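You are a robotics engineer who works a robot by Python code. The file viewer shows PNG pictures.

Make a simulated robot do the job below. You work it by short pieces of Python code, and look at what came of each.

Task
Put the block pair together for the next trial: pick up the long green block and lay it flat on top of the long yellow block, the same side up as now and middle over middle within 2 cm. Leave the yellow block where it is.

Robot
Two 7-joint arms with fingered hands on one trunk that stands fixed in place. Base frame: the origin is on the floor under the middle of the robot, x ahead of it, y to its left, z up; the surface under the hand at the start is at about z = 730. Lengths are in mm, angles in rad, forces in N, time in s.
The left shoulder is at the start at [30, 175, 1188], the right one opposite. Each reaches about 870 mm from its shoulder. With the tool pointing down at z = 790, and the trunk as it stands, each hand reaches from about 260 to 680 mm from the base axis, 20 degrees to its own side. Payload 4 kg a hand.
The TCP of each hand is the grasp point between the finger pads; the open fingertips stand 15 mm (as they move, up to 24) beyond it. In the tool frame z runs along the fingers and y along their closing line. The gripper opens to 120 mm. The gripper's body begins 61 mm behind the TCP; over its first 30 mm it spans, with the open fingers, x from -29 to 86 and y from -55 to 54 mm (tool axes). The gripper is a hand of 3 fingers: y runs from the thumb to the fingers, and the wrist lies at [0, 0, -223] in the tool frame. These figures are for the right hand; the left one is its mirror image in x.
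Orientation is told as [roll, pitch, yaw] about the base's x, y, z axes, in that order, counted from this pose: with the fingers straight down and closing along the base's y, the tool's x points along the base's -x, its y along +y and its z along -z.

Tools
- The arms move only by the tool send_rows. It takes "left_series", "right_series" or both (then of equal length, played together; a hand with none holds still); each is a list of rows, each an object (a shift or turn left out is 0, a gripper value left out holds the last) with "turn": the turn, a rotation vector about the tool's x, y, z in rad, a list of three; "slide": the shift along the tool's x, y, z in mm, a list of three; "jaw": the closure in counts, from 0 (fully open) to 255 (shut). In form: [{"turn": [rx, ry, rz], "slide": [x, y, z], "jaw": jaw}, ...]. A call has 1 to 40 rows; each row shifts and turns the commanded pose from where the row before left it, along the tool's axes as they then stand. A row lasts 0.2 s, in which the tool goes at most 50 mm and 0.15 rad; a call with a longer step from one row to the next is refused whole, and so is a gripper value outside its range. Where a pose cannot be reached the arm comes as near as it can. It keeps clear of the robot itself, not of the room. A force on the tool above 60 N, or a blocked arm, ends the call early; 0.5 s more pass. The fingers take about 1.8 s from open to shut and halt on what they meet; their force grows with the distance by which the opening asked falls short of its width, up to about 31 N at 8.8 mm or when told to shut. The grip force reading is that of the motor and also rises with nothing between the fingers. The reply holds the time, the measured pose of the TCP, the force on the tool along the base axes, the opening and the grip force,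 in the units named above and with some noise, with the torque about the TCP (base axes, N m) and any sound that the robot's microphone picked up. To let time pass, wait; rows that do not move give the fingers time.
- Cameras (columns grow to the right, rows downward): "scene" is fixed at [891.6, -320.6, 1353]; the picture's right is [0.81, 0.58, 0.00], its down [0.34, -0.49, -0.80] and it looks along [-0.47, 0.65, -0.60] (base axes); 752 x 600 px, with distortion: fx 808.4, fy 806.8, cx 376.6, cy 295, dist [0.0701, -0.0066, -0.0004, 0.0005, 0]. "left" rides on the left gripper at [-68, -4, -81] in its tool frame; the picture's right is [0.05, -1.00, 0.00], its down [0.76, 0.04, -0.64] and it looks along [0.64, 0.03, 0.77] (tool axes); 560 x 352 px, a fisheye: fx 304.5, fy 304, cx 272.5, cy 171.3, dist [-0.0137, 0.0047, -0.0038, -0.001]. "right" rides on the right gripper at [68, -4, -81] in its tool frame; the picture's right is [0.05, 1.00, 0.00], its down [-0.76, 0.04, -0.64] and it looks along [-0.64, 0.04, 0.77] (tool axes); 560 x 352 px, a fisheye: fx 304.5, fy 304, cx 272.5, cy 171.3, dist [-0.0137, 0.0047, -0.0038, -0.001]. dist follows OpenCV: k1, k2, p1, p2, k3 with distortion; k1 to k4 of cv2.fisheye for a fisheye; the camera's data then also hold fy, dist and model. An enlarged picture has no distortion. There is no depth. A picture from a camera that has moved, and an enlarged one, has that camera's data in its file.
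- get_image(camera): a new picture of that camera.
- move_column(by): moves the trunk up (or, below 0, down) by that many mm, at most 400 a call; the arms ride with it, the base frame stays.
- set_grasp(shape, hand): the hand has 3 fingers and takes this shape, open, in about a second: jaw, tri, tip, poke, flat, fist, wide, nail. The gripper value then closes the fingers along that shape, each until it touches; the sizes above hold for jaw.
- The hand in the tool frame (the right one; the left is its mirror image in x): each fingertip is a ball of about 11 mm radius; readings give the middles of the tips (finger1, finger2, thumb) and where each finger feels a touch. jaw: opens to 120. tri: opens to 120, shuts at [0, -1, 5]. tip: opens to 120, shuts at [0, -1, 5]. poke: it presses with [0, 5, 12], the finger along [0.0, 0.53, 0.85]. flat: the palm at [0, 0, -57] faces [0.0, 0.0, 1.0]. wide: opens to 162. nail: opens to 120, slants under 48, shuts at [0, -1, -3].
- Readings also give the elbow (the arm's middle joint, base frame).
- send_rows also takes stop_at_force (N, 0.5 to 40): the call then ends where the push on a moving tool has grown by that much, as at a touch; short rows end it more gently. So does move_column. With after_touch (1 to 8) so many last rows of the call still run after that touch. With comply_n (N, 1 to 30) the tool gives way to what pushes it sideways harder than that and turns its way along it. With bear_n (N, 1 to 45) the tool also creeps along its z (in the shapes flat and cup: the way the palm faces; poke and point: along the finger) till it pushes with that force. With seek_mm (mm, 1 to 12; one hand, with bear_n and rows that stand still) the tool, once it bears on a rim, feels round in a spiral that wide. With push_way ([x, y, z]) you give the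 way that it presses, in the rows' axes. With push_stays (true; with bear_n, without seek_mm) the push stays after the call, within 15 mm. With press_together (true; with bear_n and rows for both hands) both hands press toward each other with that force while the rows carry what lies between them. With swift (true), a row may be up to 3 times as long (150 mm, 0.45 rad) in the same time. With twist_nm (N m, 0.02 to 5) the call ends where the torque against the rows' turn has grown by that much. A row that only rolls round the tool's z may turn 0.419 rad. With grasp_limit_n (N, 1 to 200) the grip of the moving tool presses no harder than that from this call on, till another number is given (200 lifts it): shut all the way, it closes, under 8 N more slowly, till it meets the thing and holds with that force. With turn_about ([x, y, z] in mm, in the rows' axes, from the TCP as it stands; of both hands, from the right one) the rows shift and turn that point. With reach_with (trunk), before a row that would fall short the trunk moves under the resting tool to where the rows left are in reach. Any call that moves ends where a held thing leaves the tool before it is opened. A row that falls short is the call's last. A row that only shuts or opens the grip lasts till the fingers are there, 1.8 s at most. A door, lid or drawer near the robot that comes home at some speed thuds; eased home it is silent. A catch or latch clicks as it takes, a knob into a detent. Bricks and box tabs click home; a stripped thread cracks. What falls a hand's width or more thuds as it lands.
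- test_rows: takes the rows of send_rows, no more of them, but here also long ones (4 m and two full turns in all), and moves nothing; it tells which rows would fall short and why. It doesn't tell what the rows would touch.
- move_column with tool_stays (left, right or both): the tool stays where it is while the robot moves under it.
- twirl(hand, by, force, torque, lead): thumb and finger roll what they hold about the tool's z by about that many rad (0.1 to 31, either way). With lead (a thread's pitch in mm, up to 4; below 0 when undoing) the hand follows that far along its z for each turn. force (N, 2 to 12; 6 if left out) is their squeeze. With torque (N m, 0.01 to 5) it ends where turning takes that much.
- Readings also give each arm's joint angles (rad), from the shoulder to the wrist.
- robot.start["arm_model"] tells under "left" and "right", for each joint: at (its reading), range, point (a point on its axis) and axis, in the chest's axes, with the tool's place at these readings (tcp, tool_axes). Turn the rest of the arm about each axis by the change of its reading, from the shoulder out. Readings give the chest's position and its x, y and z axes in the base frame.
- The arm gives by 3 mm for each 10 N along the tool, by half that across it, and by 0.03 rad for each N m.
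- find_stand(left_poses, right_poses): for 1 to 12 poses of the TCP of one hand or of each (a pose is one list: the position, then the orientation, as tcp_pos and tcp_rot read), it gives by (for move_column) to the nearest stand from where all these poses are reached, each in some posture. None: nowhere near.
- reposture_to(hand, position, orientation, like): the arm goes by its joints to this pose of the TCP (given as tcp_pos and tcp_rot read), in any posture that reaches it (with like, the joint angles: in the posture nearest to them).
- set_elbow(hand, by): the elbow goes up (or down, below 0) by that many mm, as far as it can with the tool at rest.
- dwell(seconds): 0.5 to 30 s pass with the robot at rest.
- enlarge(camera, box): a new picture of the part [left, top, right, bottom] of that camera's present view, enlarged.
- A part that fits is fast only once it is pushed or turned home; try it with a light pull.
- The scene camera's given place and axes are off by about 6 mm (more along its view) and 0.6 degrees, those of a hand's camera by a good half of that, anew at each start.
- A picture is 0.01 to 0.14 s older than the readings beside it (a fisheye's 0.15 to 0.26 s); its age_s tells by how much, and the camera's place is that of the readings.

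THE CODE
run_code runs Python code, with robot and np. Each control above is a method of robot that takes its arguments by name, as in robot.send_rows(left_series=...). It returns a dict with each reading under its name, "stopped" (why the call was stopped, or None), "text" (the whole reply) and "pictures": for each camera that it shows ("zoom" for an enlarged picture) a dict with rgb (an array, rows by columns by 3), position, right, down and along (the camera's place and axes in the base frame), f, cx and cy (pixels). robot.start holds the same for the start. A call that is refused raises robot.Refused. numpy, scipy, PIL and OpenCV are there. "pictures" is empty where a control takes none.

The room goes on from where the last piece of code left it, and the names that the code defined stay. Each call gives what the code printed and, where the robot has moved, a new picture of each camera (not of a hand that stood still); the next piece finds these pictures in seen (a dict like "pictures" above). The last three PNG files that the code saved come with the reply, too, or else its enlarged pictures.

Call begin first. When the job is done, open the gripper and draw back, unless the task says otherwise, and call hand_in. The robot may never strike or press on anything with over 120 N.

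Request:
begin()

```text
The code runs in /workdir/runs/start0.
clock: 0.0
left_tcp_pos: [437.5, 438.6, 1023.7]
left_tcp_rot: [0.0, 0.0, 0.001]
left_contact_force: [-0.1, -0.8, -0.3]
left_ft_torque: [0.02, -0.01, -0.01]
left_finger_gap: 120.0
left_grip_force: 0.1
left_shape: jaw
left_fingertips: [[-15.2, 70.5, 5.0], [14.7, 70.3, 5.5], [0.3, -71.5, 2.5]]
left_joint angles: [0.281, 0.501, -0.311, 1.644, -0.202, 0.843, 1.152]
left_elbow: [209.5, 330.0, 1425.2]
right_tcp_pos: [495.3, -53.9, 932.8]
right_tcp_rot: [0.001, -0.001, 0.002]
right_contact_force: [0.2, 0.0, 0.2]
right_ft_torque: [0.0, 0.0, -0.01]
right_finger_gap: 120.2
right_grip_force: 0.0
right_shape: jaw
right_fingertips: [[15.1, 70.0, 4.3], [-15.2, 69.9, 5.2], [0.2, -71.9, 3.2]]
right_joint angles: [-0.162, 0.92, 0.073, 1.681, -0.632, 0.723, -0.845]
right_elbow: [311.1, -188.1, 1368.0]
trunk travel left (down, up): [-250.0, 290.0]
chest position: [1.2, 0.5, 1187.7]
chest axes: [[1.0, 0.0004, -0.0004], [-0.0004, 1.0, -0.0001], [0.0004, 0.0001, 1.0]]
at 0 s; pictures: scene, right, left
```

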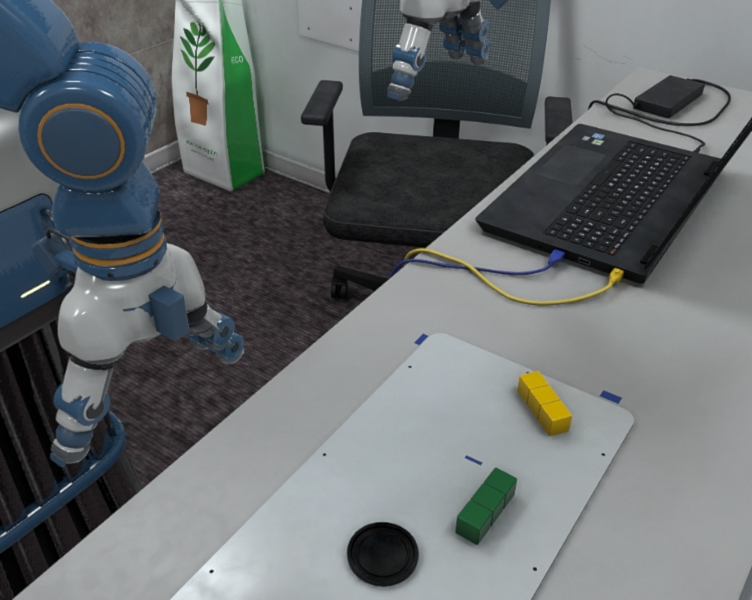

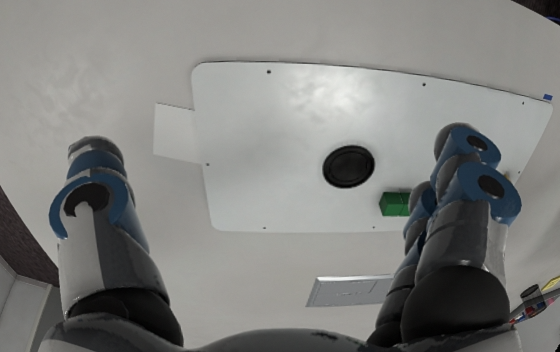

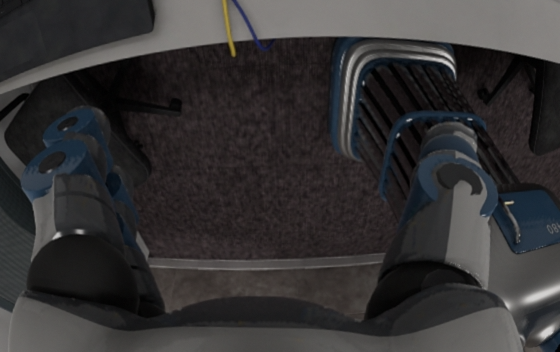

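```python
import cv2
from PIL import Image
print(robot.start.keys())
for k,v in robot.start['pictures'].items():
    print(k,{a:(b if a!='rgb' else b.shape) for a,b in v.items()})
z=robot.enlarge(camera='scene',box=[430,350,610,560])
zz=z['pictures']['zoom']
print({a:(b if a!='rgb' else b.shape) for a,b in zz.items()})
print(robot.start['arm_model'])
```

```text
dict_keys(['stopped', 'text', 'clock', 'left_tcp_pos', 'left_tcp_rot', 'left_contact_force', 'left_ft_torque', 'left_finger_gap', 'left_grip_force', 'left_shape', 'left_fingertips', 'left_joint angles', 'left_elbow', 'right_tcp_pos', 'right_tcp_rot', 'right_contact_force', 'right_ft_torque', 'right_finger_gap', 'right_grip_force', 'right_shape', 'right_fingertips', 'right_joint angles', 'right_elbow', 'trunk travel left (down, up)', 'chest position', 'chest axes', 'pictures', 'arm_model'])
scene {'position': array([ 891.6, -320.6, 1353. ]), 'right': array([0.815 , 0.5794, 0.    ]), 'down': array([ 0.3449, -0.4851, -0.8036]), 'along': array([-0.4656,  0.6549, -0.5952]), 'f': 808.4, 'cx': 376.6, 'cy': 295.0, 'fy': 806.8, 'dist': array([ 0.0701, -0.0066, -0.0004,  0.0005,  0.    ]), 'model': 'radial', 'age_s': 0.071, 'rgb': (600, 752, 3)}
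right {'position': array([ 427.5,  -58.7, 1012.7]), 'right': array([-0.0561,  0.9984, -0.0024]), 'down': array([0.7641, 0.0445, 0.6435]), 'along': array([ 0.6427,  0.0343, -0.7654]), 'f': 304.5, 'cx': 272.5, 'cy': 171.3, 'fy': 304.0, 'dist': array([-0.0137,  0.0047, -0.0038, -0.001 ]), 'model': 'fisheye', 'age_s': 0.251, 'rgb': (352, 560, 3)}
left {'position': array([ 504.9,  433.4, 1104.2]), 'right': array([-5.360e-02, -9.986e-01,  4.000e-04]), 'down': array([-0.7655,  0.0413,  0.6421]), 'along': array([-0.6413,  0.0342, -0.7666]), 'f': 304.5, 'cx': 272.5, 'cy': 171.3, 'fy': 304.0, 'dist': array([-0.0137,  0.0047, -0.0038, -0.001 ]), 'model': 'fisheye', 'age_s': 0.187, 'rgb': (352, 560, 3)}
{'position': array([ 891.6, -320.6, 1353. ]), 'right': array([0.815 , 0.5794, 0.    ]), 'down': array([ 0.3449, -0.4851, -0.8036]), 'along': array([-0.4656,  0.6549, -0.5952]), 'f': 2319.0, 'cx': -32.8, 'cy': -157.2, 'age_s': 0.071, 'rgb': (599, 752, 3)}
{'left': {'at': [0.28047, 0.50143, -0.31067, 1.6448, -0.20263, 0.84212, 1.15192], 'range': [[-2.25147, 2.25147], [-1.46608, 2.05949], [-2.56563, 2.56563], [0.03491, 2.56563], [-2.86234, 2.86234], [-2.00713, 2.00713], [-3.00197, 3.00197]], 'point': [[29.6, 120.1, -150.1], [29.5, 174.9, 0.2], [75.6, 217.4, 77.9], [209.0, 328.7, 237.3], [294.5, 374.7, 198.2], [436.9, 438.2, 59.2], [436.9, 438.2, -10.8]], 'axis': [[-0.0004, 0.3429, 0.9394], [-0.2766, 0.9027, -0.3296], [-0.4616, -0.4256, -0.7783], [-0.5211, 0.8401, -0.1504], [-0.6818, -0.3038, 0.6655], [-0.4071, 0.9134, -0.0002], [-0.0005, 0.0, 1.0]], 'slides': [False, False, False, False, False, False, False], 'tcp': [437.0, 438.2, -163.4], 'tool_axes': [[-1.0, -0.0004, -0.0005], [-0.0004, 1.0, 0.0001], [0.0005, 0.0, -1.0]]}, 'right': {'at': [-0.16214, 0.91979, 0.07313, 1.68128, -0.63094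, 0.72187, -0.84544], 'range': [[-2.25147, 2.25147], [-1.46608, 2.05949], [-2.56563, 2.56563], [0.03491, 2.56563], [-2.86234, 2.86234], [-2.00713, 2.00713], [-3.00197, 3.00197]], 'point': [[29.6, -120.2, -150.1], [29.5, -175.1, 0.2], [107.9, -183.8, 61.5], [311.8, -188.6, 179.7], [390.8, -146.9, 125.1], [494.1, -55.3, -31.6], [494.2, -55.3, -101.6]], 'axis': [[0.0004, 0.343, -0.9394], [-0.1615, 0.927, 0.3384], [0.7848, -0.0872, 0.6135], [-0.2048, 0.8979, 0.3897], [0.4947, 0.4385, -0.7503], [-0.6636, 0.7481, -0.0004], [0.0005, -0.0001, -1.0]], 'slides': [False, False, False, False, False, False, False], 'tcp': [494.3, -55.3, -254.2], 'tool_axes': [[-1.0, -0.0003, -0.0005], [-0.0003, 1.0, -0.0001], [0.0005, -0.0001, -1.0]]}}
at 0 s; pictures: 002_zoom.png
```

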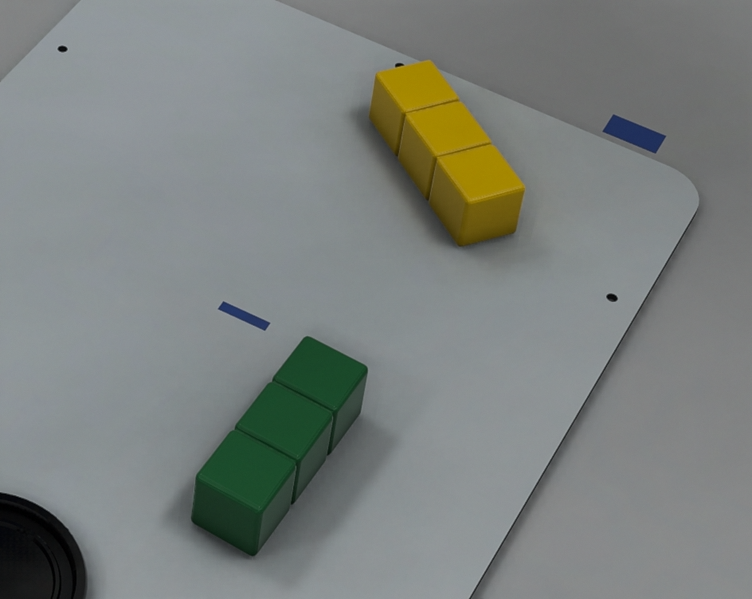

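```python
def ray(p,u,v):
    if p.get('model')=='fisheye':
        K=np.array([[p['f'],0,p['cx']],[0,p['fy'],p['cy']],[0,0,1]])
        x,y=cv2.fisheye.undistortPoints(np.array([[[u,v]]],float),K,np.array(p['dist']))[0,0]
    elif p.get('model')=='radial':
        K=np.array([[p['f'],0,p['cx']],[0,p['fy'],p['cy']],[0,0,1]])
        x,y=cv2.undistortPoints(np.array([[[u,v]]],float),K,np.array(p['dist']))[0,0]
    else:
        x,y=(u-p['cx'])/p['f'],(v-p['cy'])/p['f']
    d=x*np.array(p['right'])+y*np.array(p['down'])+np.array(p['along'])
    return np.array(p['position']),d/np.linalg.norm(d)
def hit(p,u,v,z):
    o,d=ray(p,u,v); return o+d*(z-o[2])/d[2]
def proj(p,X):
    X=np.atleast_2d(X)-np.array(p['position'])
    c=np.stack([X@p['right'],X@p['down'],X@p['along']],1)
    if p.get('model')=='fisheye':
        K=np.array([[p['f'],0,p['cx']],[0,p['fy'],p['cy']],[0,0,1]])
        return cv2.fisheye.projectPoints(c[None],np.zeros(3),np.zeros(3),K,np.array(p['dist']))[0][0]
    if p.get('model')=='radial':
        K=np.array([[p['f'],0,p['cx']],[0,p['fy'],p['cy']],[0,0,1]])
        return cv2.projectPoints(c,np.zeros(3),np.zeros(3),K,np.array(p['dist']))[0][:,0]
    return c[:,:2]/c[:,2:]*p['f']+[p['cx'],p['cy']]
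np.set_printoptions(precision=1,suppress=True)
for n,pts,z_ in [('g top',[(307,335),(369,368),(261,511),(194,477)],755),('g bot',[(192,521),(256,556)],730),('y top',[(375,71),(431,59),(526,187),(469,202)],755),('y bot',[(461,246),(517,233),(370,119)],730)]:
    print(n,[hit(zz,*q,z_) for q in pts])
zg=robot.enlarge(camera='scene',box=[440,460,540,550])['pictures']['zoom']
zy=robot.enlarge(camera='scene',box=[495,360,595,445])['pictures']['zoom']
zr=robot.enlarge(camera='right',box=[320,130,460,250])['pictures']['zoom']
```

```text
g top [array([678.4, 176.7, 755. ]), array([702.1, 176. , 755. ]), array([701.4, 105.1, 755. ]), array([677.7, 104.2, 755. ])]
g bot [array([677.2, 106.5, 730. ]), array([700.8, 106.8, 730. ])]
y top [array([635.9, 308.2, 755. ]), array([650.3, 326.9, 755. ]), array([709.1, 284.1, 755. ]), array([695.6, 265.3, 755. ])]
y bot [array([694.9, 267.7, 730. ]), array([708.8, 285.5, 730. ]), array([636.5, 308.6, 730. ])]
at 0 s; pictures: 003_zoom.png, 004_zoom.png, 005_zoom.png
```

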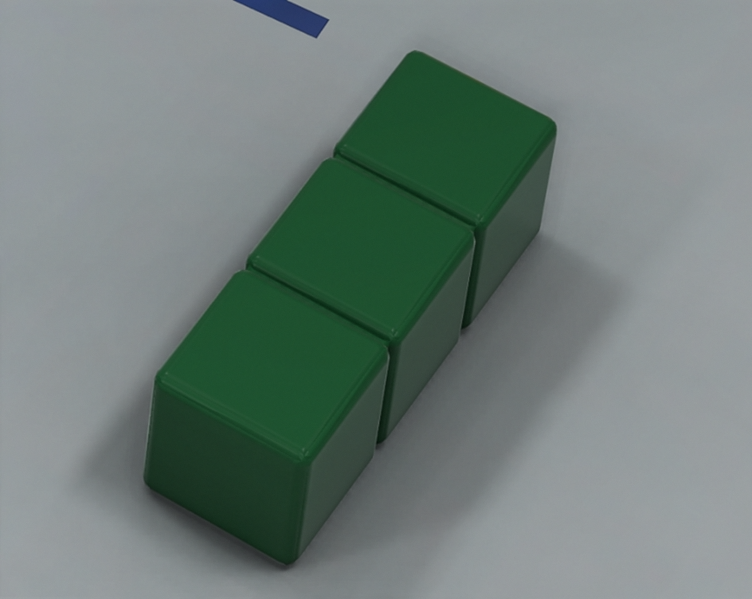

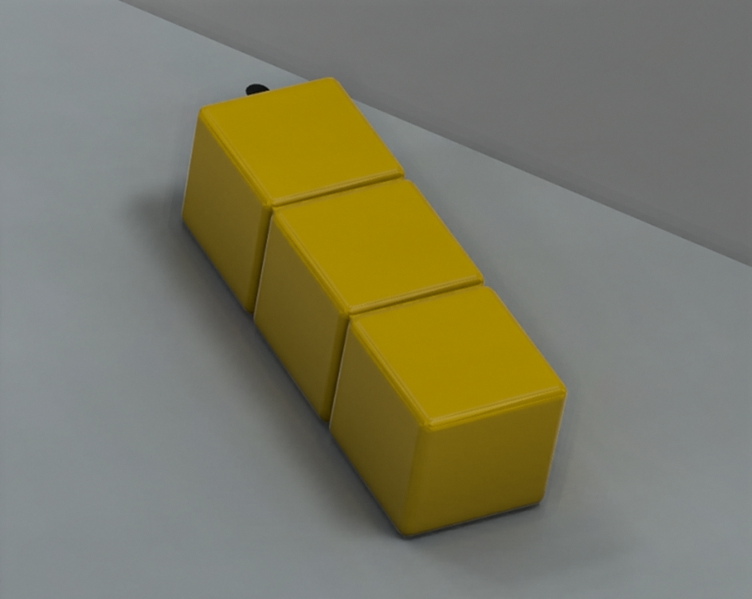

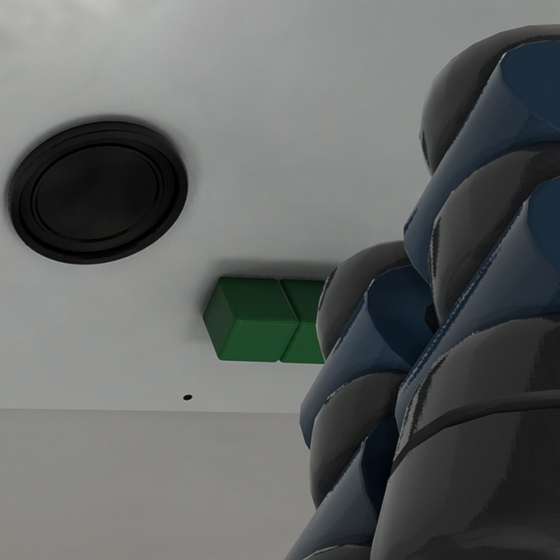

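```python
from scipy.spatial.transform import Rotation as Ro
R0=np.diag([-1.,1,-1])
def rpy2R(r): return Ro.from_euler('xyz',r).as_matrix()@R0
def R2rpy(R): return Ro.from_matrix(R@R0).as_euler('xyz')
def gR(yaw,tilt): # degrees; tilt raises the fingers' side
    return rpy2R([np.radians(tilt),0,np.radians(yaw)])
np.set_printoptions(precision=2,suppress=True)
print(gR(-90,12))
for t in [0,6,8,10,12,15]:
    P=[[690,140,748,*R2rpy(gR(-90,t))],[690,140,820,*R2rpy(gR(-90,t))],[673,296,772,*R2rpy(gR(-36,t))],[673,296,830,*R2rpy(gR(-36,t))]]
    P=[[float(a) for a in p] for p in P]
    r=robot.find_stand(left_poses=P)
    print(t,r['text'])
# triangulate green near end w/ right camera
def tri(rs):
    A=np.zeros((3,3));b=np.zeros(3)
    for o,d in rs:
        M=np.eye(3)-np.outer(d,d);A+=M;b+=M@o
    X=np.linalg.solve(A,b)
    return X,[float(np.linalg.norm(np.cross(X-o,d))) for o,d in rs]
print(tri([ray(zg,153,375),ray(zr,233,316)]))
print(tri([ray(zg,305,462),ray(zr,219,361)]))
print(tri([ray(zg,143,488),ray(zr,219,277)]))
print(tri([ray(zg,292,568),ray(zr,202,316)]))
```

```text
[[-0.    0.98  0.21]
 [ 1.    0.    0.  ]
 [ 0.    0.21 -0.98]]
0 by: None
6 by: None
8 by: None
10 by: None
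12 by: None
15 by: None
(array([680.81,  98.03, 764.02]), [0.5027670778275241, 0.5027670778274335])
(array([704.3 ,  98.66, 764.52]), [0.7195990345648565, 0.7195990345647527])
(array([681.36,  98.22, 742.05]), [0.7607277461955108, 0.76072774619557])
(array([704.07,  98.8 , 741.3 ]), [0.42852867983407567, 0.428528679834071])
at 0 s; pictures: scene
```

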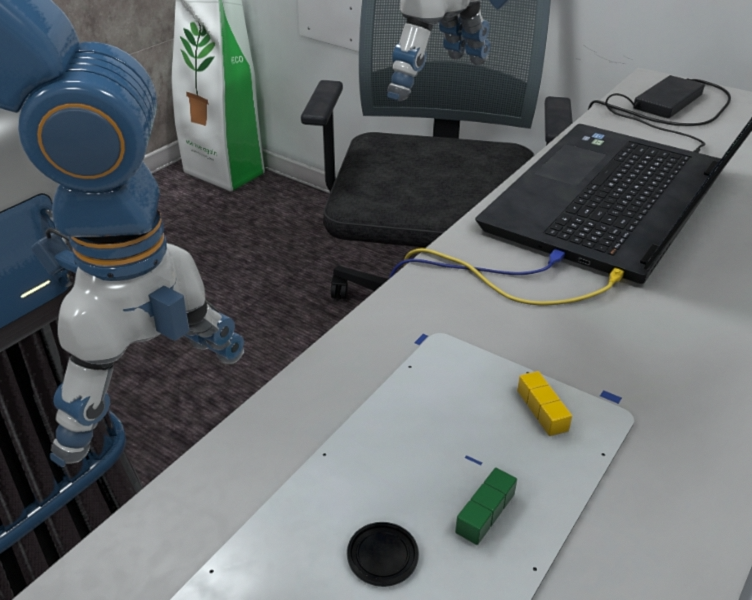

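```python
def fs(P,hand='left'):
    P=[[float(a) for a in list(p)+list(R2rpy(R))] for p,R in P]
    r=robot.find_stand(**{hand+'_poses':P})
    return r['text']
for t in [10,15,20,25,30,40]:
    print(t,'side g',fs([([692,134,755],gR(-90,t))]),'| side y',fs([([675,290,779],gR(-36,t))]))
def eR(yaw,p): return rpy2R([0,np.radians(-p),np.radians(yaw)])
print(eR(0,20))
for t in [10,15,20,25,30,40]:
    print(t,'end g',fs([([692,134,755],eR(0,t))]),'| end y',fs([([675,290,779],eR(54,t))]))
for x in [600,620,640,660,680]:
    print(x,fs([([x,175,755],eR(0,0))]),fs([([x,175,755],gR(-90,0))]))
```

```text
10 side g by: None | side y by: None
15 side g by: -200.0 | side y by: None
20 side g by: -200.0 | side y by: -200.0
25 side g by: -200.0 | side y by: -200.0
30 side g by: -200.0 | side y by: -200.0
40 side g by: -200.0 | side y by: -200.0
[[-0.94  0.    0.34]
 [ 0.    1.    0.  ]
 [-0.34  0.   -0.94]]
10 end g by: None | end y by: None
15 end g by: -200.0 | end y by: None
20 end g by: -200.0 | end y by: -200.0
25 end g by: -200.0 | end y by: -200.0
30 end g by: -200.0 | end y by: -200.0
40 end g by: -200.0 | end y by: -200.0
600 by: -200.0 by: -200.0
620 by: -200.0 by: -200.0
640 by: -200.0 by: -200.0
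660 by: None by: None
680 by: None by: None
at 0 s; pictures: scene
```

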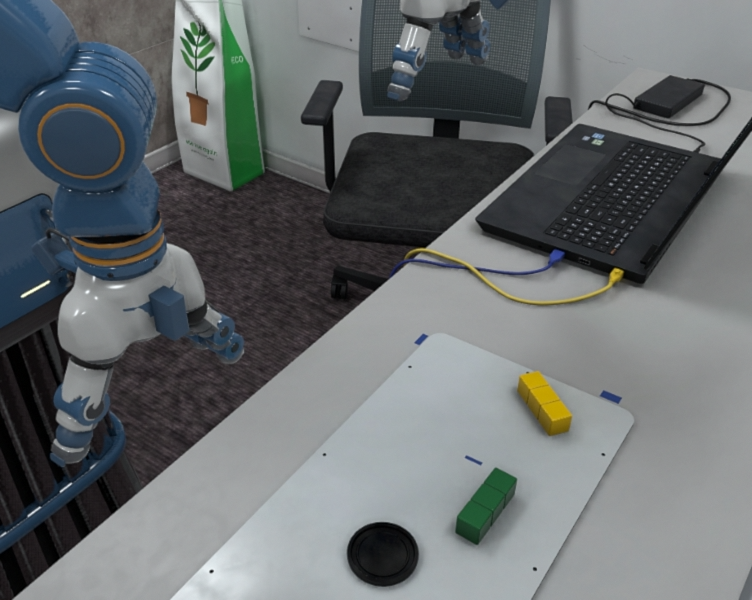

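```python
S=dict(robot.start)
def upd(r):
    for k,v in r.items():
        if k not in('pictures',): S[k]=v
    return r
def pose(h): return np.array(S[h+'_tcp_pos'],float),rpy2R(S[h+'_tcp_rot'])
def mkrows(p0,Ra,p1,Rb,step=30,rstep=0.1,jaw=None):
    p1=np.array(p1,float)
    rv=Ro.from_matrix(Ra.T@Rb).as_rotvec()
    n=int(max(1,np.ceil(np.linalg.norm(p1-p0)/step),np.ceil(np.linalg.norm(rv)/rstep)))
    rows=[];R=Ra.copy()
    for i in range(n):
        row={'turn':[float(a) for a in rv/n],'slide':[float(a) for a in R.T@(p1-p0)/n]}
        if jaw is not None: row['jaw']=jaw
        rows.append(row);R=R@Ro.from_rotvec(rv/n).as_matrix()
    return rows
def show(h):
    print('t',S['clock'],'stopped',S['stopped'])
    for k in ['tcp_pos','tcp_rot','contact_force','ft_torque','finger_gap','grip_force','fingertips','joint angles','elbow']:
        print('  ',h,k,S[h+'_'+k])
    print('   chest',S['chest position'])
def goto(h,p,R=None,step=30,rstep=0.1,jaw=None,test=False,**kw):
    p0,Ra=pose(h)
    if R is None:R=Ra
    rows=mkrows(p0,Ra,p,R,step,rstep,jaw)
    if test:
        r=robot.test_rows(**{h+'_series':rows});print(r['text']);return r
    r=upd(robot.send_rows(**{h+'_series':rows},**kw));show(h);return r
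goto('right',[470,-220,1060],gR(0,0),test=True)
r=goto('right',[470,-220,1060],gR(0,0))
print(r['text'])
goto('left',[540,220,1070],gR(-90,12),test=True)
```

```text
every row is in reach
right fingertips at the last pose, as now bent (base frame): [[454.0, -151.0, 1056.0], [484.0, -151.0, 1056.0], [469.0, -293.0, 1058.0]]
t 2.1 stopped None
   right tcp_pos [468.2, -220.9, 1060.3]
   right tcp_rot [0.003, -0.001, 0.002]
   right contact_force [-0.3, -1.0, -0.7]
   right ft_torque [-0.01, 0.0, 0.0]
   right finger_gap 120.2
   right grip_force 0.1
   right fingertips [[15.1, 70.0, 4.3], [-15.2, 69.9, 5.2], [0.2, -71.9, 3.2]]
   right joint angles [0.131, 0.473, 0.133, 1.815, -0.522, 0.922, -1.25]
   right elbow [216.0, -289.5, 1444.7]
   chest [1.1, 0.4, 1187.7]
clock: 2.1
left_tcp_pos: [437.7, 438.2, 1023.9]
left_tcp_rot: [0.0, 0.0, 0.001]
left_contact_force: [-0.4, -0.8, 0.3]
left_ft_torque: [-0.03, 0.01, 0.03]
left_finger_gap: 120.0
left_grip_force: 0.1
left_shape: jaw
left_fingertips: [[-15.2, 70.5, 5.0], [14.7, 70.3, 5.5], [0.3, -71.5, 2.5]]
left_joint angles: [0.279, 0.503, -0.311, 1.644, -0.202, 0.843, 1.152]
left_elbow: [212.0, 330.8, 1426.5]
right_tcp_pos: [468.2, -220.9, 1060.3]
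right_tcp_rot: [0.003, -0.001, 0.002]
right_contact_force: [-0.3, -1.0, -0.7]
right_ft_torque: [-0.01, 0.0, 0.0]
right_finger_gap: 120.2
right_grip_force: 0.1
right_shape: jaw
right_fingertips: [[15.1, 70.0, 4.3], [-15.2, 69.9, 5.2], [0.2, -71.9, 3.2]]
right_joint angles: [0.131, 0.473, 0.133, 1.815, -0.522, 0.922, -1.25]
right_elbow: [216.0, -289.5, 1444.7]
right joints allow a turn about the tool's z of: [5.585, -1.92]
trunk travel left (down, up): [-250.0, 290.0]
chest position: [1.1, 0.4, 1187.7]
chest axes: [[1.0, 0.0004, -0.0003], [-0.0004, 1.0, 0.0], [0.0003, 0.0, 1.0]]
every row is in reach
left fingertips at the last pose, as now bent (base frame): [[610.0, 205.0, 1081.0], [610.0, 235.0, 1081.0], [470.0, 220.0, 1053.0]]
at 2 s; pictures: scene, right
```

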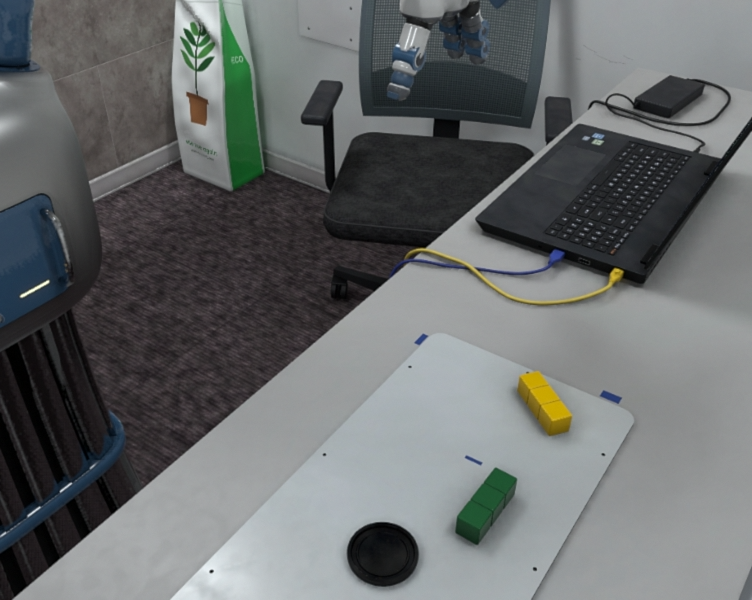

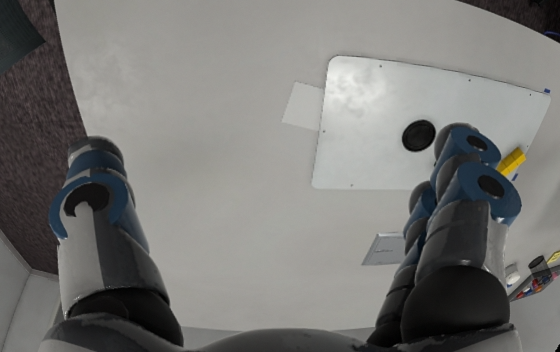

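```python
r=goto('left',[580,170,1070],gR(-90,12))
r=upd(robot.move_column(by=-200));show('left');show('right')
```

```text
t 5.8 stopped None
   left tcp_pos [580.2, 169.8, 1069.5]
   left tcp_rot [0.211, -0.002, -1.573]
   left contact_force [0.6, 0.7, 0.0]
   left ft_torque [0.0, -0.01, -0.03]
   left finger_gap 120.0
   left grip_force 0.2
   left fingertips [[-15.2, 70.5, 5.0], [14.7, 70.3, 5.5], [0.3, -71.5, 2.5]]
   left joint angles [-0.047, 0.663, 0.045, 1.525, -0.534, 0.833, 0.382]
   left elbow [262.7, 247.3, 1419.3]
   chest [1.3, 0.4, 1187.7]
t 8.8 stopped None
   left tcp_pos [579.8, 168.4, 870.3]
   left tcp_rot [0.211, 0.0, -1.573]
   left contact_force [-0.1, 0.0, 0.9]
   left ft_torque [0.02, 0.01, 0.01]
   left finger_gap 120.0
   left grip_force 0.1
   left fingertips [[-15.2, 70.5, 5.0], [14.7, 70.3, 5.5], [0.3, -71.5, 2.5]]
   left joint angles [-0.031, 0.667, 0.068, 1.522, -0.552, 0.838, 0.393]
   left elbow [263.2, 246.7, 1217.8]
   chest [0.6, -0.0, 989.1]
t 8.8 stopped None
   right tcp_pos [469.0, -221.4, 861.9]
   right tcp_rot [0.001, -0.001, 0.002]
   right contact_force [0.1, 0.3, 0.2]
   right ft_torque [-0.01, -0.03, 0.0]
   right finger_gap 120.2
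   right grip_force 0.0
   right fingertips [[15.1, 70.0, 4.3], [-15.2, 69.9, 5.2], [0.2, -71.9, 3.2]]
   right joint angles [0.129, 0.475, 0.133, 1.813, -0.524, 0.923, -1.246]
   right elbow [214.3, -288.7, 1245.1]
   chest [0.6, -0.0, 989.1]
at 9 s; pictures: scene, right, left
```

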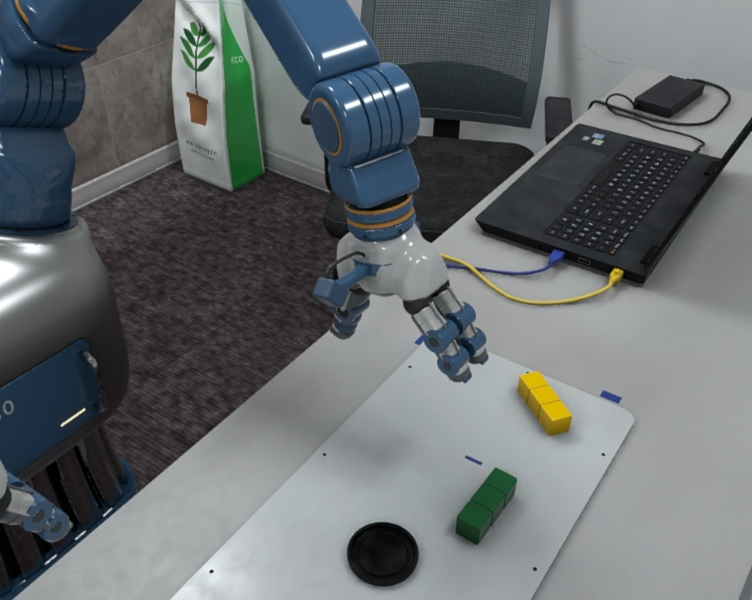

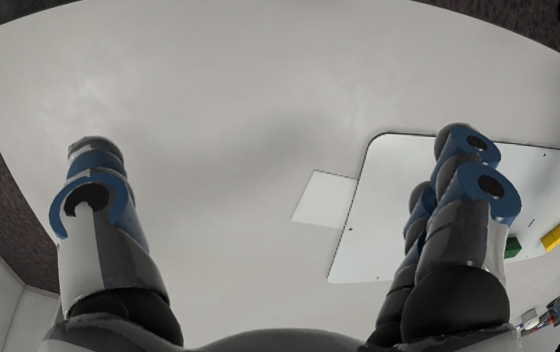

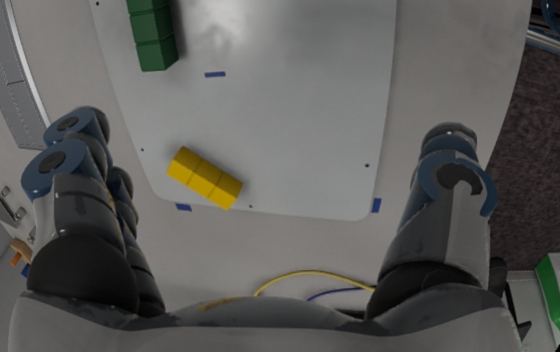

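```python
L1=robot.enlarge(camera='left',box=[150,125,260,225])['pictures']['zoom']
L1g=robot.enlarge(camera='left',box=[105,0,205,90])['pictures']['zoom']
def cR(yaw,tilt,pitch): # pitch about closing axis, then roll about block axis
    return Ro.from_euler('z',yaw,degrees=True).as_matrix()@Ro.from_euler('x',tilt,degrees=True).as_matrix()@Ro.from_euler('y',pitch,degrees=True).as_matrix()@R0
print(cR(-90,12,15))
for t in [4,6,8,10,12,14]:
    print(t);goto('left',[692,134,752],gR(-90,t),test=True,step=500,rstep=3)
for t in [8,10,12,14]:
    print('y',t);goto('left',[675,290,776],gR(-36,t),test=True,step=500,rstep=3)
```

```text
[[-0.05  0.98  0.2 ]
 [ 0.97  0.    0.26]
 [ 0.25  0.21 -0.94]]
4
left hand would fall short: row 1 (row 1: the arm is stretched; short by 4.0 mm and 0.0 rad; no clear posture reaches the last pose from here; it does with the tool turned by [0.0, -0.262, 0.0] rad about the base axes; with reach_with the robot looks for a place from which the rows are in reach)
left fingertips at the last pose, as now bent (base frame): [[763.0, 120.0, 751.0], [763.0, 150.0, 751.0], [620.0, 135.0, 744.0]]
6
every row is in reach
left fingertips at the last pose, as now bent (base frame): [[763.0, 120.0, 754.0], [763.0, 150.0, 754.0], [620.0, 135.0, 741.0]]
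8
every row is in reach
left fingertips at the last pose, as now bent (base frame): [[763.0, 120.0, 756.0], [763.0, 150.0, 756.0], [621.0, 135.0, 739.0]]
10
every row is in reach
left fingertips at the last pose, as now bent (base frame): [[762.0, 120.0, 759.0], [762.0, 150.0, 759.0], [621.0, 135.0, 736.0]]
12
every row is in reach
left fingertips at the last pose, as now bent (base frame): [[762.0, 120.0, 761.0], [762.0, 150.0, 761.0], [622.0, 135.0, 734.0]]
14
every row is in reach
left fingertips at the last pose, as now bent (base frame): [[762.0, 120.0, 764.0], [762.0, 150.0, 764.0], [622.0, 135.0, 731.0]]
y 8
every row is in reach
left fingertips at the last pose, as now bent (base frame): [[728.0, 340.0, 780.0], [704.0, 357.0, 780.0], [633.0, 234.0, 763.0]]
y 10
every row is in reach
left fingertips at the last pose, as now bent (base frame): [[728.0, 339.0, 783.0], [704.0, 357.0, 783.0], [633.0, 234.0, 760.0]]
y 12
every row is in reach
left fingertips at the last pose, as now bent (base frame): [[728.0, 339.0, 785.0], [704.0, 357.0, 785.0], [633.0, 234.0, 758.0]]
y 14
every row is in reach
left fingertips at the last pose, as now bent (base frame): [[728.0, 339.0, 788.0], [704.0, 356.0, 788.0], [634.0, 235.0, 755.0]]
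at 9 s; pictures: scene, 055_zoom.png, 056_zoom.png
```

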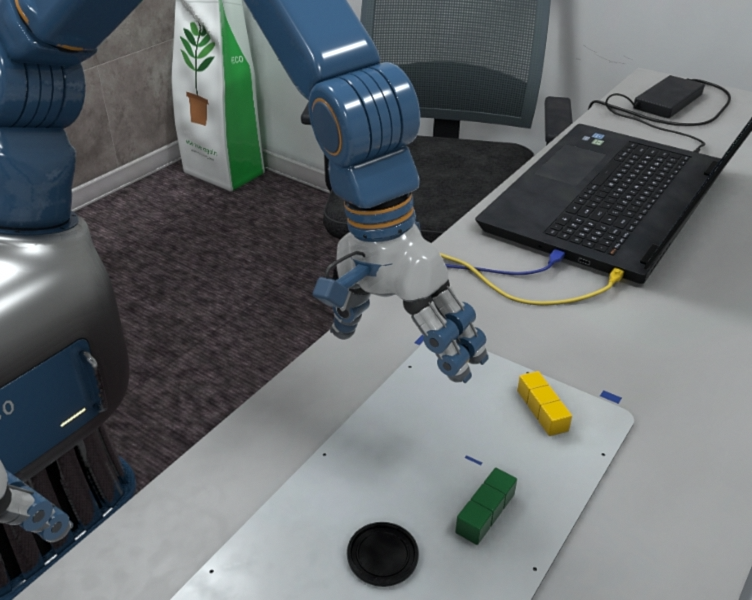

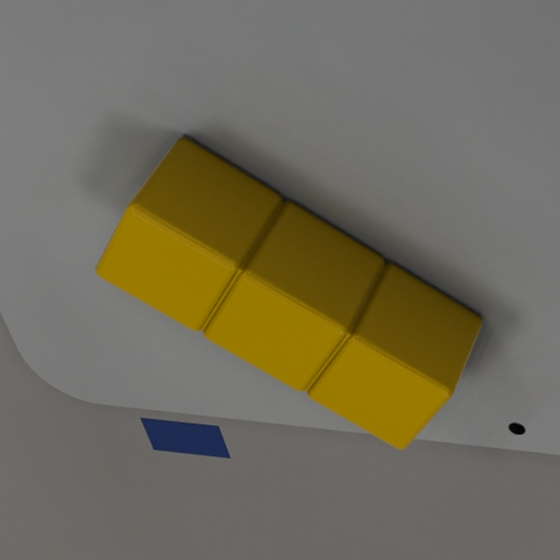

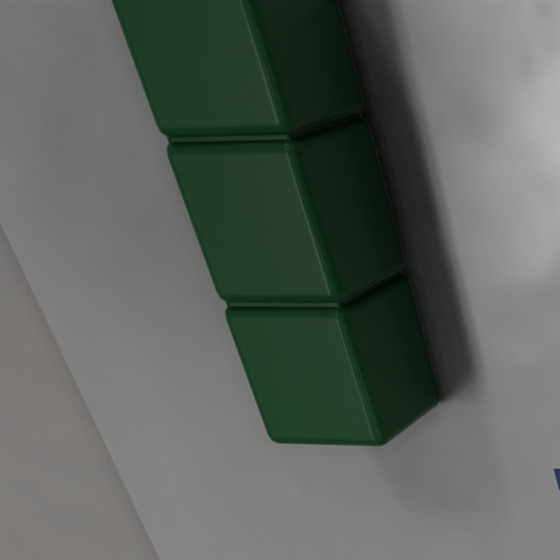

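```python
r=goto('left',[680,134,825],gR(-90,9),jaw=130,step=20)
r=upd(robot.dwell(seconds=0.6));show('left')
L2=robot.get_image(camera='left')['pictures']['left']
print(proj(L2,[[692,134,760],[675,290,760]]))
c=proj(L2,[[692,134,755]])[0]
L2g=robot.enlarge(camera='left',box=[int(c[0]-80),max(0,int(c[1]-80)),int(c[0]+80),int(c[1]+80)])['pictures']['zoom']
c=proj(L2,[[675,290,755]])[0]
L2y=robot.enlarge(camera='left',box=[int(c[0]-55),int(c[1]-50),int(c[0]+55),int(c[1]+50)])['pictures']['zoom']
```

```text
t 10.5 stopped None
   left tcp_pos [679.7, 135.7, 824.7]
   left tcp_rot [0.158, 0.002, -1.571]
   left contact_force [-0.3, 1.1, 0.9]
   left ft_torque [0.03, 0.02, 0.01]
   left finger_gap 52.1
   left grip_force 0.0
   left fingertips [[-15.6, 35.9, 3.9], [14.8, 36.0, 5.1], [-0.2, -35.9, 1.3]]
   left joint angles [-0.058, 1.131, 0.093, 0.792, -0.496, 1.134, 0.257]
   left elbow [346.2, 192.4, 1098.9]
   chest [0.3, 0.1, 989.0]
t 11.2 stopped None
   left tcp_pos [680.1, 135.7, 824.3]
   left tcp_rot [0.16, 0.002, -1.571]
   left contact_force [-0.2, 0.2, 0.1]
   left ft_torque [0.01, 0.0, 0.0]
   left finger_gap 58.5
   left grip_force 0.0
   left fingertips [[-14.4, 39.5, 5.2], [15.0, 40.1, 5.0], [0.4, -41.0, 3.5]]
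   left joint angles [-0.058, 1.129, 0.093, 0.796, -0.496, 1.131, 0.257]
   left elbow [346.2, 192.4, 1098.9]
   chest [0.6, -0.0, 989.0]
[[267.4   90.89]
 [299.33 262.29]]
at 11 s; pictures: scene, left, 071_zoom.png, 072_zoom.png
```

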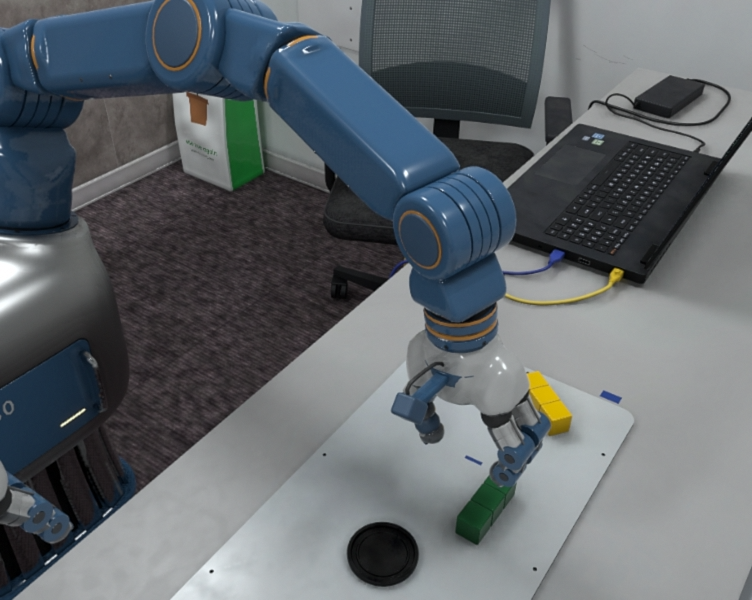

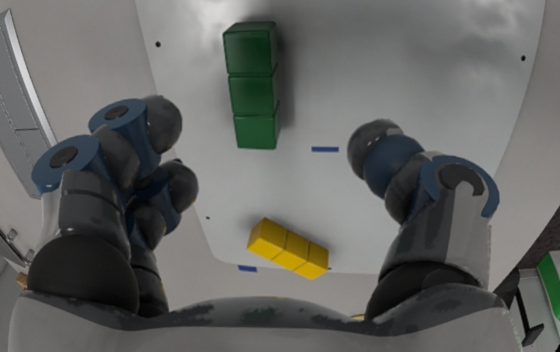

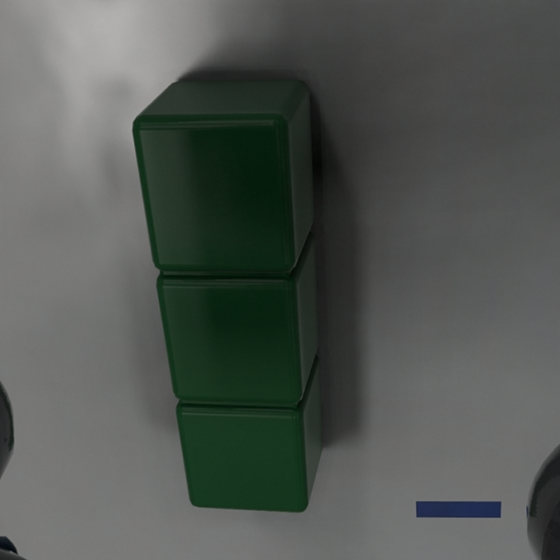

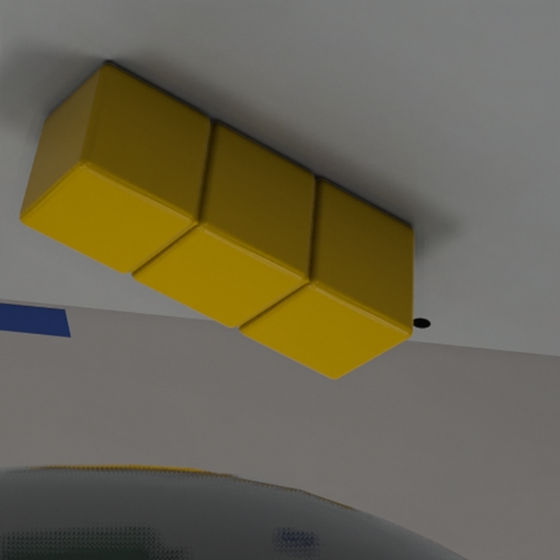

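```python
np.set_printoptions(precision=1,suppress=True)
print('green')
for a,b in [((272,444),(190,508)),((382,446),(307,513)),((225,305),(176,402)),((342,306),(301,405)),((166,139),(157,273)),((291,139),(293,277)),((440,402),(323,446))]:
    print(tri([ray(L1g,*a),ray(L2g,*b)]))
print('yellow')
for a,b in [((95,271),(19,218)),((131,204),(83,162)),((452,393),(413,333)),((403,451),(335,381)),((184,134),(107,60)),((483,317),(414,226)),((517,428),(421,323)),((230,458),(71,337))]:
    print(tri([ray(L1,*a),ray(L2y,*b)]))
for z_ in [755,758,761,764]:
    G=np.array([hit(L2g,*q,z_) for q in [(132,119),(288,117),(307,513),(190,508)]]);print(z_,G.mean(0),G.tolist())
```

```text
green
(array([715.6, 178.5, 752.3]), [0.06593001870363575, 0.06593001870356457])
(array([690.7, 177.4, 754.1]), [0.2728143709349581, 0.2728143709349281])
(array([715.2, 153.7, 751.8]), [0.00882830821967013, 0.008828308219728484])
(array([690.8, 153.2, 753.1]), [0.3958404829542875, 0.39584048295424523])
(array([714.9, 128.2, 751.9]), [0.04112172309309589, 0.041121723093006345])
(array([690.7, 128.3, 753.6]), [0.3013449275071027, 0.30134492750708847])
(array([690.9, 177.3, 729.5]), [0.6227816700700723, 0.62278167007011])
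yellow
(array([722.9, 288.4, 752.4]), [0.01742538223151303, 0.017425382231703878])
(array([709. , 269.4, 752.4]), [0.004886340855323626, 0.004886340855373224])
(array([648.7, 312.2, 752.9]), [0.002894661746171865, 0.002894661746233073])
(array([662.7, 332.3, 753. ]), [0.1466151879113721, 0.1466151879111649])
(array([708.9, 269.3, 728.6]), [0.0234327775957031, 0.023432777595597008])
(array([648.8, 312.4, 728.9]), [0.1725321068754962, 0.17253210687526424])
(array([644.9, 347.5, 728.8]), [0.024802487578819997, 0.02480248757866981])
(array([726.3, 375.7, 725.4]), [0.07333199183662079, 0.07333199183653795])
755 [702.1 139.6 755. ] [[713.9058356564713, 102.62298352364121, 755.0], [689.5381972808852, 102.79380362594355, 755.0], [690.3438644903221, 176.37887916475154, 755.0], [714.7202706980166, 176.51408205078076, 755.0]]
758 [701.3 138.1 758. ] [[712.8690569261969, 101.89135453130635, 758.0], [688.997704464574, 102.05869560912188, 758.0], [689.7869629732076, 174.14509343838182, 758.0], [713.6669046960204, 174.2775427014777, 758.0]]
761 [700.5 136.6 761. ] [[711.8322781959225, 101.1597255389715, 761.0], [688.4572116482627, 101.32358759230021, 761.0], [689.230061456093, 171.91130771201216, 761.0], [712.6135386940241, 172.04100335217464, 761.0]]
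764 [699.7 135.1 764. ] [[710.7954994656482, 100.42809654663665, 764.0], [687.9167188319514, 100.58847957547857, 764.0], [688.6731599389785, 169.67752198564244, 764.0], [711.5601726920279, 169.80446400287155, 764.0]]
at 11 s; pictures: none, as the robot has not moved
```

```python
r=upd(robot.send_rows(left_series=[{'jaw':200},{},{},{}]));show('left')
r=upd(robot.dwell(seconds=0.6));show('left')
def tipsW(h):
    p,R=pose(h);return p+np.array(S[h+'_fingertips'])@R.T
def overlay(p,pts,fn,rad=11):
    im=p['rgb'].copy()
    im=np.clip(255*(im/255.)**0.7,0,255).astype(np.uint8)
    for X in pts:
        c=proj(p,X)[0];d=np.dot(X-p['position'],p['along'])
        cv2.circle(im,(int(round(c[0])),int(round(c[1]))),int(round(rad*p['f']/d)),(255,0,0),1)
        cv2.circle(im,(int(round(c[0])),int(round(c[1]))),2,(255,0,0),-1)
    Image.fromarray(im).save(fn)
T=tipsW('left');print(T)
zl=robot.enlarge(camera='left',box=[170,70,380,240])['pictures']['zoom']
overlay(zl,T,'ov_left.png')
zs=robot.enlarge(camera='scene',box=[400,380,560,520])['pictures']['zoom']
overlay(zs,T,'ov_scene.png')
```

```text
t 13.3 stopped None
   left tcp_pos [680.1, 135.7, 824.3]
   left tcp_rot [0.16, 0.002, -1.571]
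   left contact_force [0.2, -0.5, -0.5]
   left ft_torque [0.03, -0.03, 0.03]
   left finger_gap 26.3
   left grip_force 0.1
   left fingertips [[-14.7, 23.6, 3.4], [15.4, 23.5, 3.3], [-0.5, -24.5, 3.2]]
   left joint angles [-0.058, 1.129, 0.093, 0.796, -0.496, 1.131, 0.257]
   left elbow [344.9, 193.0, 1101.7]
   chest [0.6, -0.0, 989.0]
t 13.9 stopped None
   left tcp_pos [680.1, 135.7, 824.3]
   left tcp_rot [0.16, 0.002, -1.571]
   left contact_force [-0.1, 0.4, -0.2]
   left ft_torque [-0.02, 0.04, 0.01]
   left finger_gap 26.2
   left grip_force 0.1
   left fingertips [[-14.7, 23.6, 3.4], [15.4, 23.5, 3.3], [0.3, -25.0, 2.5]]
   left joint angles [-0.058, 1.129, 0.093, 0.796, -0.496, 1.131, 0.257]
   left elbow [344.9, 193.0, 1101.7]
   chest [0.6, -0.0, 989.0]
[[703.9 121.  824.7]
 [703.8 151.1 824.8]
 [655.8 136.  817.8]]
at 14 s; pictures: scene, left, ov_left.png, ov_scene.png
```

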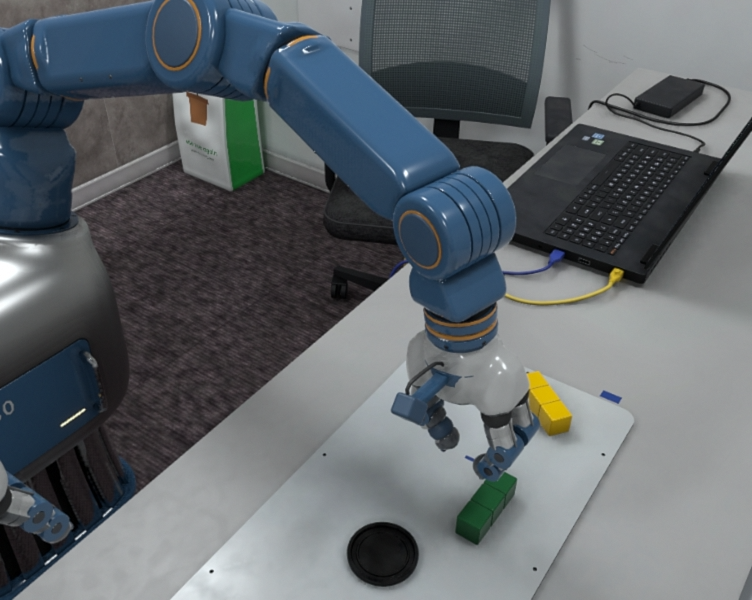

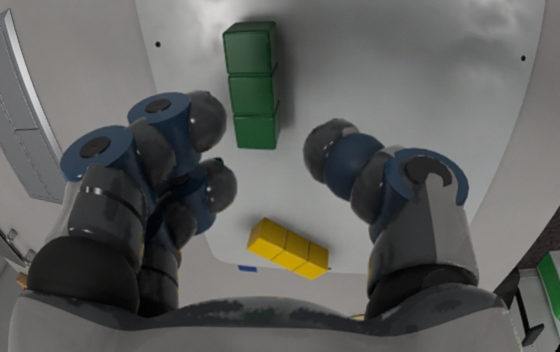

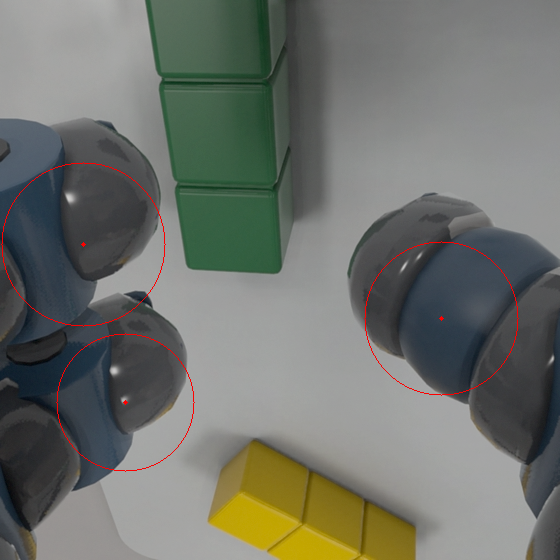

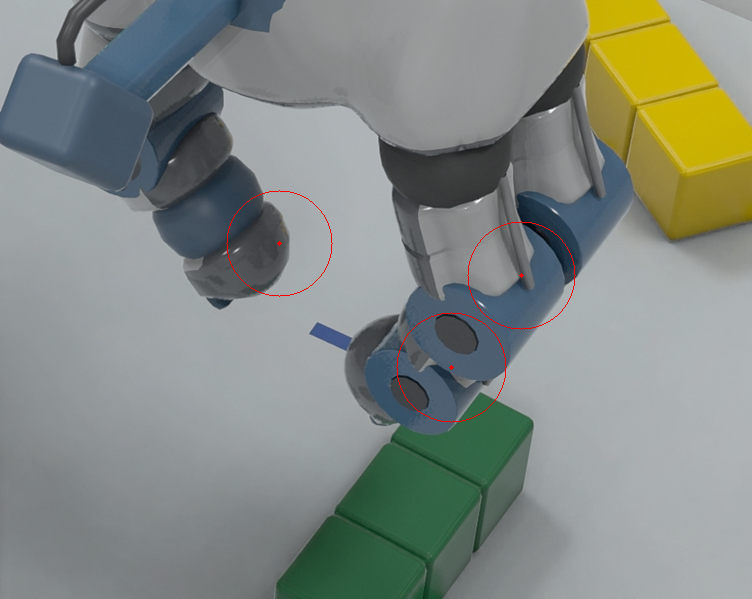

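```python
Rg=cR(-90.3,9.5,4);Ry=cR(-35.7,9.5,4)
goto('left',[702,142,748],Rg,test=True,step=500,rstep=3)
goto('left',[688,301,773],Ry,test=True,step=500,rstep=3)
goto('left',[688,301,805],Ry,test=True,step=500,rstep=3)
r=goto('left',[701.5,142,780],Rg,jaw=165,step=10)
r=upd(robot.dwell(seconds=0.6));show('left')
print(tipsW('left'))
L3=robot.enlarge(camera='left',box=[170,40,380,240])['pictures']['zoom']
zs=robot.enlarge(camera='scene',box=[420,430,570,560])['pictures']['zoom']
```

```text
every row is in reach
left fingertips at the last pose, as now bent (base frame): [[725.0, 126.0, 747.0], [724.0, 156.0, 749.0], [677.0, 141.0, 741.0]]
left hand would fall short: row 1 (row 1: the arm is stretched; short by 26.0 mm and 0.14 rad; no clear posture reaches the last pose from here; it does with the tool turned by [0.052, -0.262, -0.035] rad about the base axes; with reach_with the robot looks for a place from which the rows are in reach)
left fingertips at the last pose, as now bent (base frame): [[713.0, 311.0, 772.0], [688.0, 328.0, 774.0], [673.0, 281.0, 766.0]]
left hand would fall short: row 1 (row 1: the arm is stretched; short by 30.0 mm and 0.175 rad; no clear posture reaches the last pose from here; it does with the tool turned by [0.052, -0.262, -0.035] rad about the base axes; with reach_with the robot looks for a place from which the rows are in reach)
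left fingertips at the last pose, as now bent (base frame): [[713.0, 311.0, 804.0], [688.0, 328.0, 806.0], [673.0, 281.0, 798.0]]
t 15.4 stopped None
   left tcp_pos [700.2, 140.8, 779.6]
   left tcp_rot [0.162, 0.067, -1.566]
   left contact_force [0.3, 0.4, -0.1]
   left ft_torque [0.0, -0.02, -0.01]
   left finger_gap 43.1
   left grip_force 0.1
   left fingertips [[-15.3, 31.5, 3.7], [15.3, 32.8, 4.3], [0.0, -32.9, 3.6]]
   left joint angles [-0.063, 1.33, 0.058, 0.524, -0.518, 1.192, 0.216]
   left elbow [359.7, 168.7, 1036.8]
   chest [0.5, -0.0, 989.0]
t 16.0 stopped None
   left tcp_pos [700.6, 140.8, 779.2]
   left tcp_rot [0.162, 0.067, -1.566]
   left contact_force [0.5, -0.8, -0.1]
   left ft_torque [0.02, 0.0, 0.04]
   left finger_gap 43.1
   left grip_force 0.0
   left fingertips [[-15.3, 31.5, 3.7], [15.3, 32.8, 4.3], [0.0, -32.9, 3.6]]
   left joint angles [-0.063, 1.333, 0.058, 0.52, -0.518, 1.192, 0.216]
   left elbow [363.4, 167.9, 1035.6]
   chest [0.6, -0.0, 989.0]
[[732.4 125.6 779.6]
 [733.6 156.2 781.3]
 [668.7 141.2 770.4]]
at 16 s; pictures: scene, left, 084_zoom.png, 085_zoom.png
```

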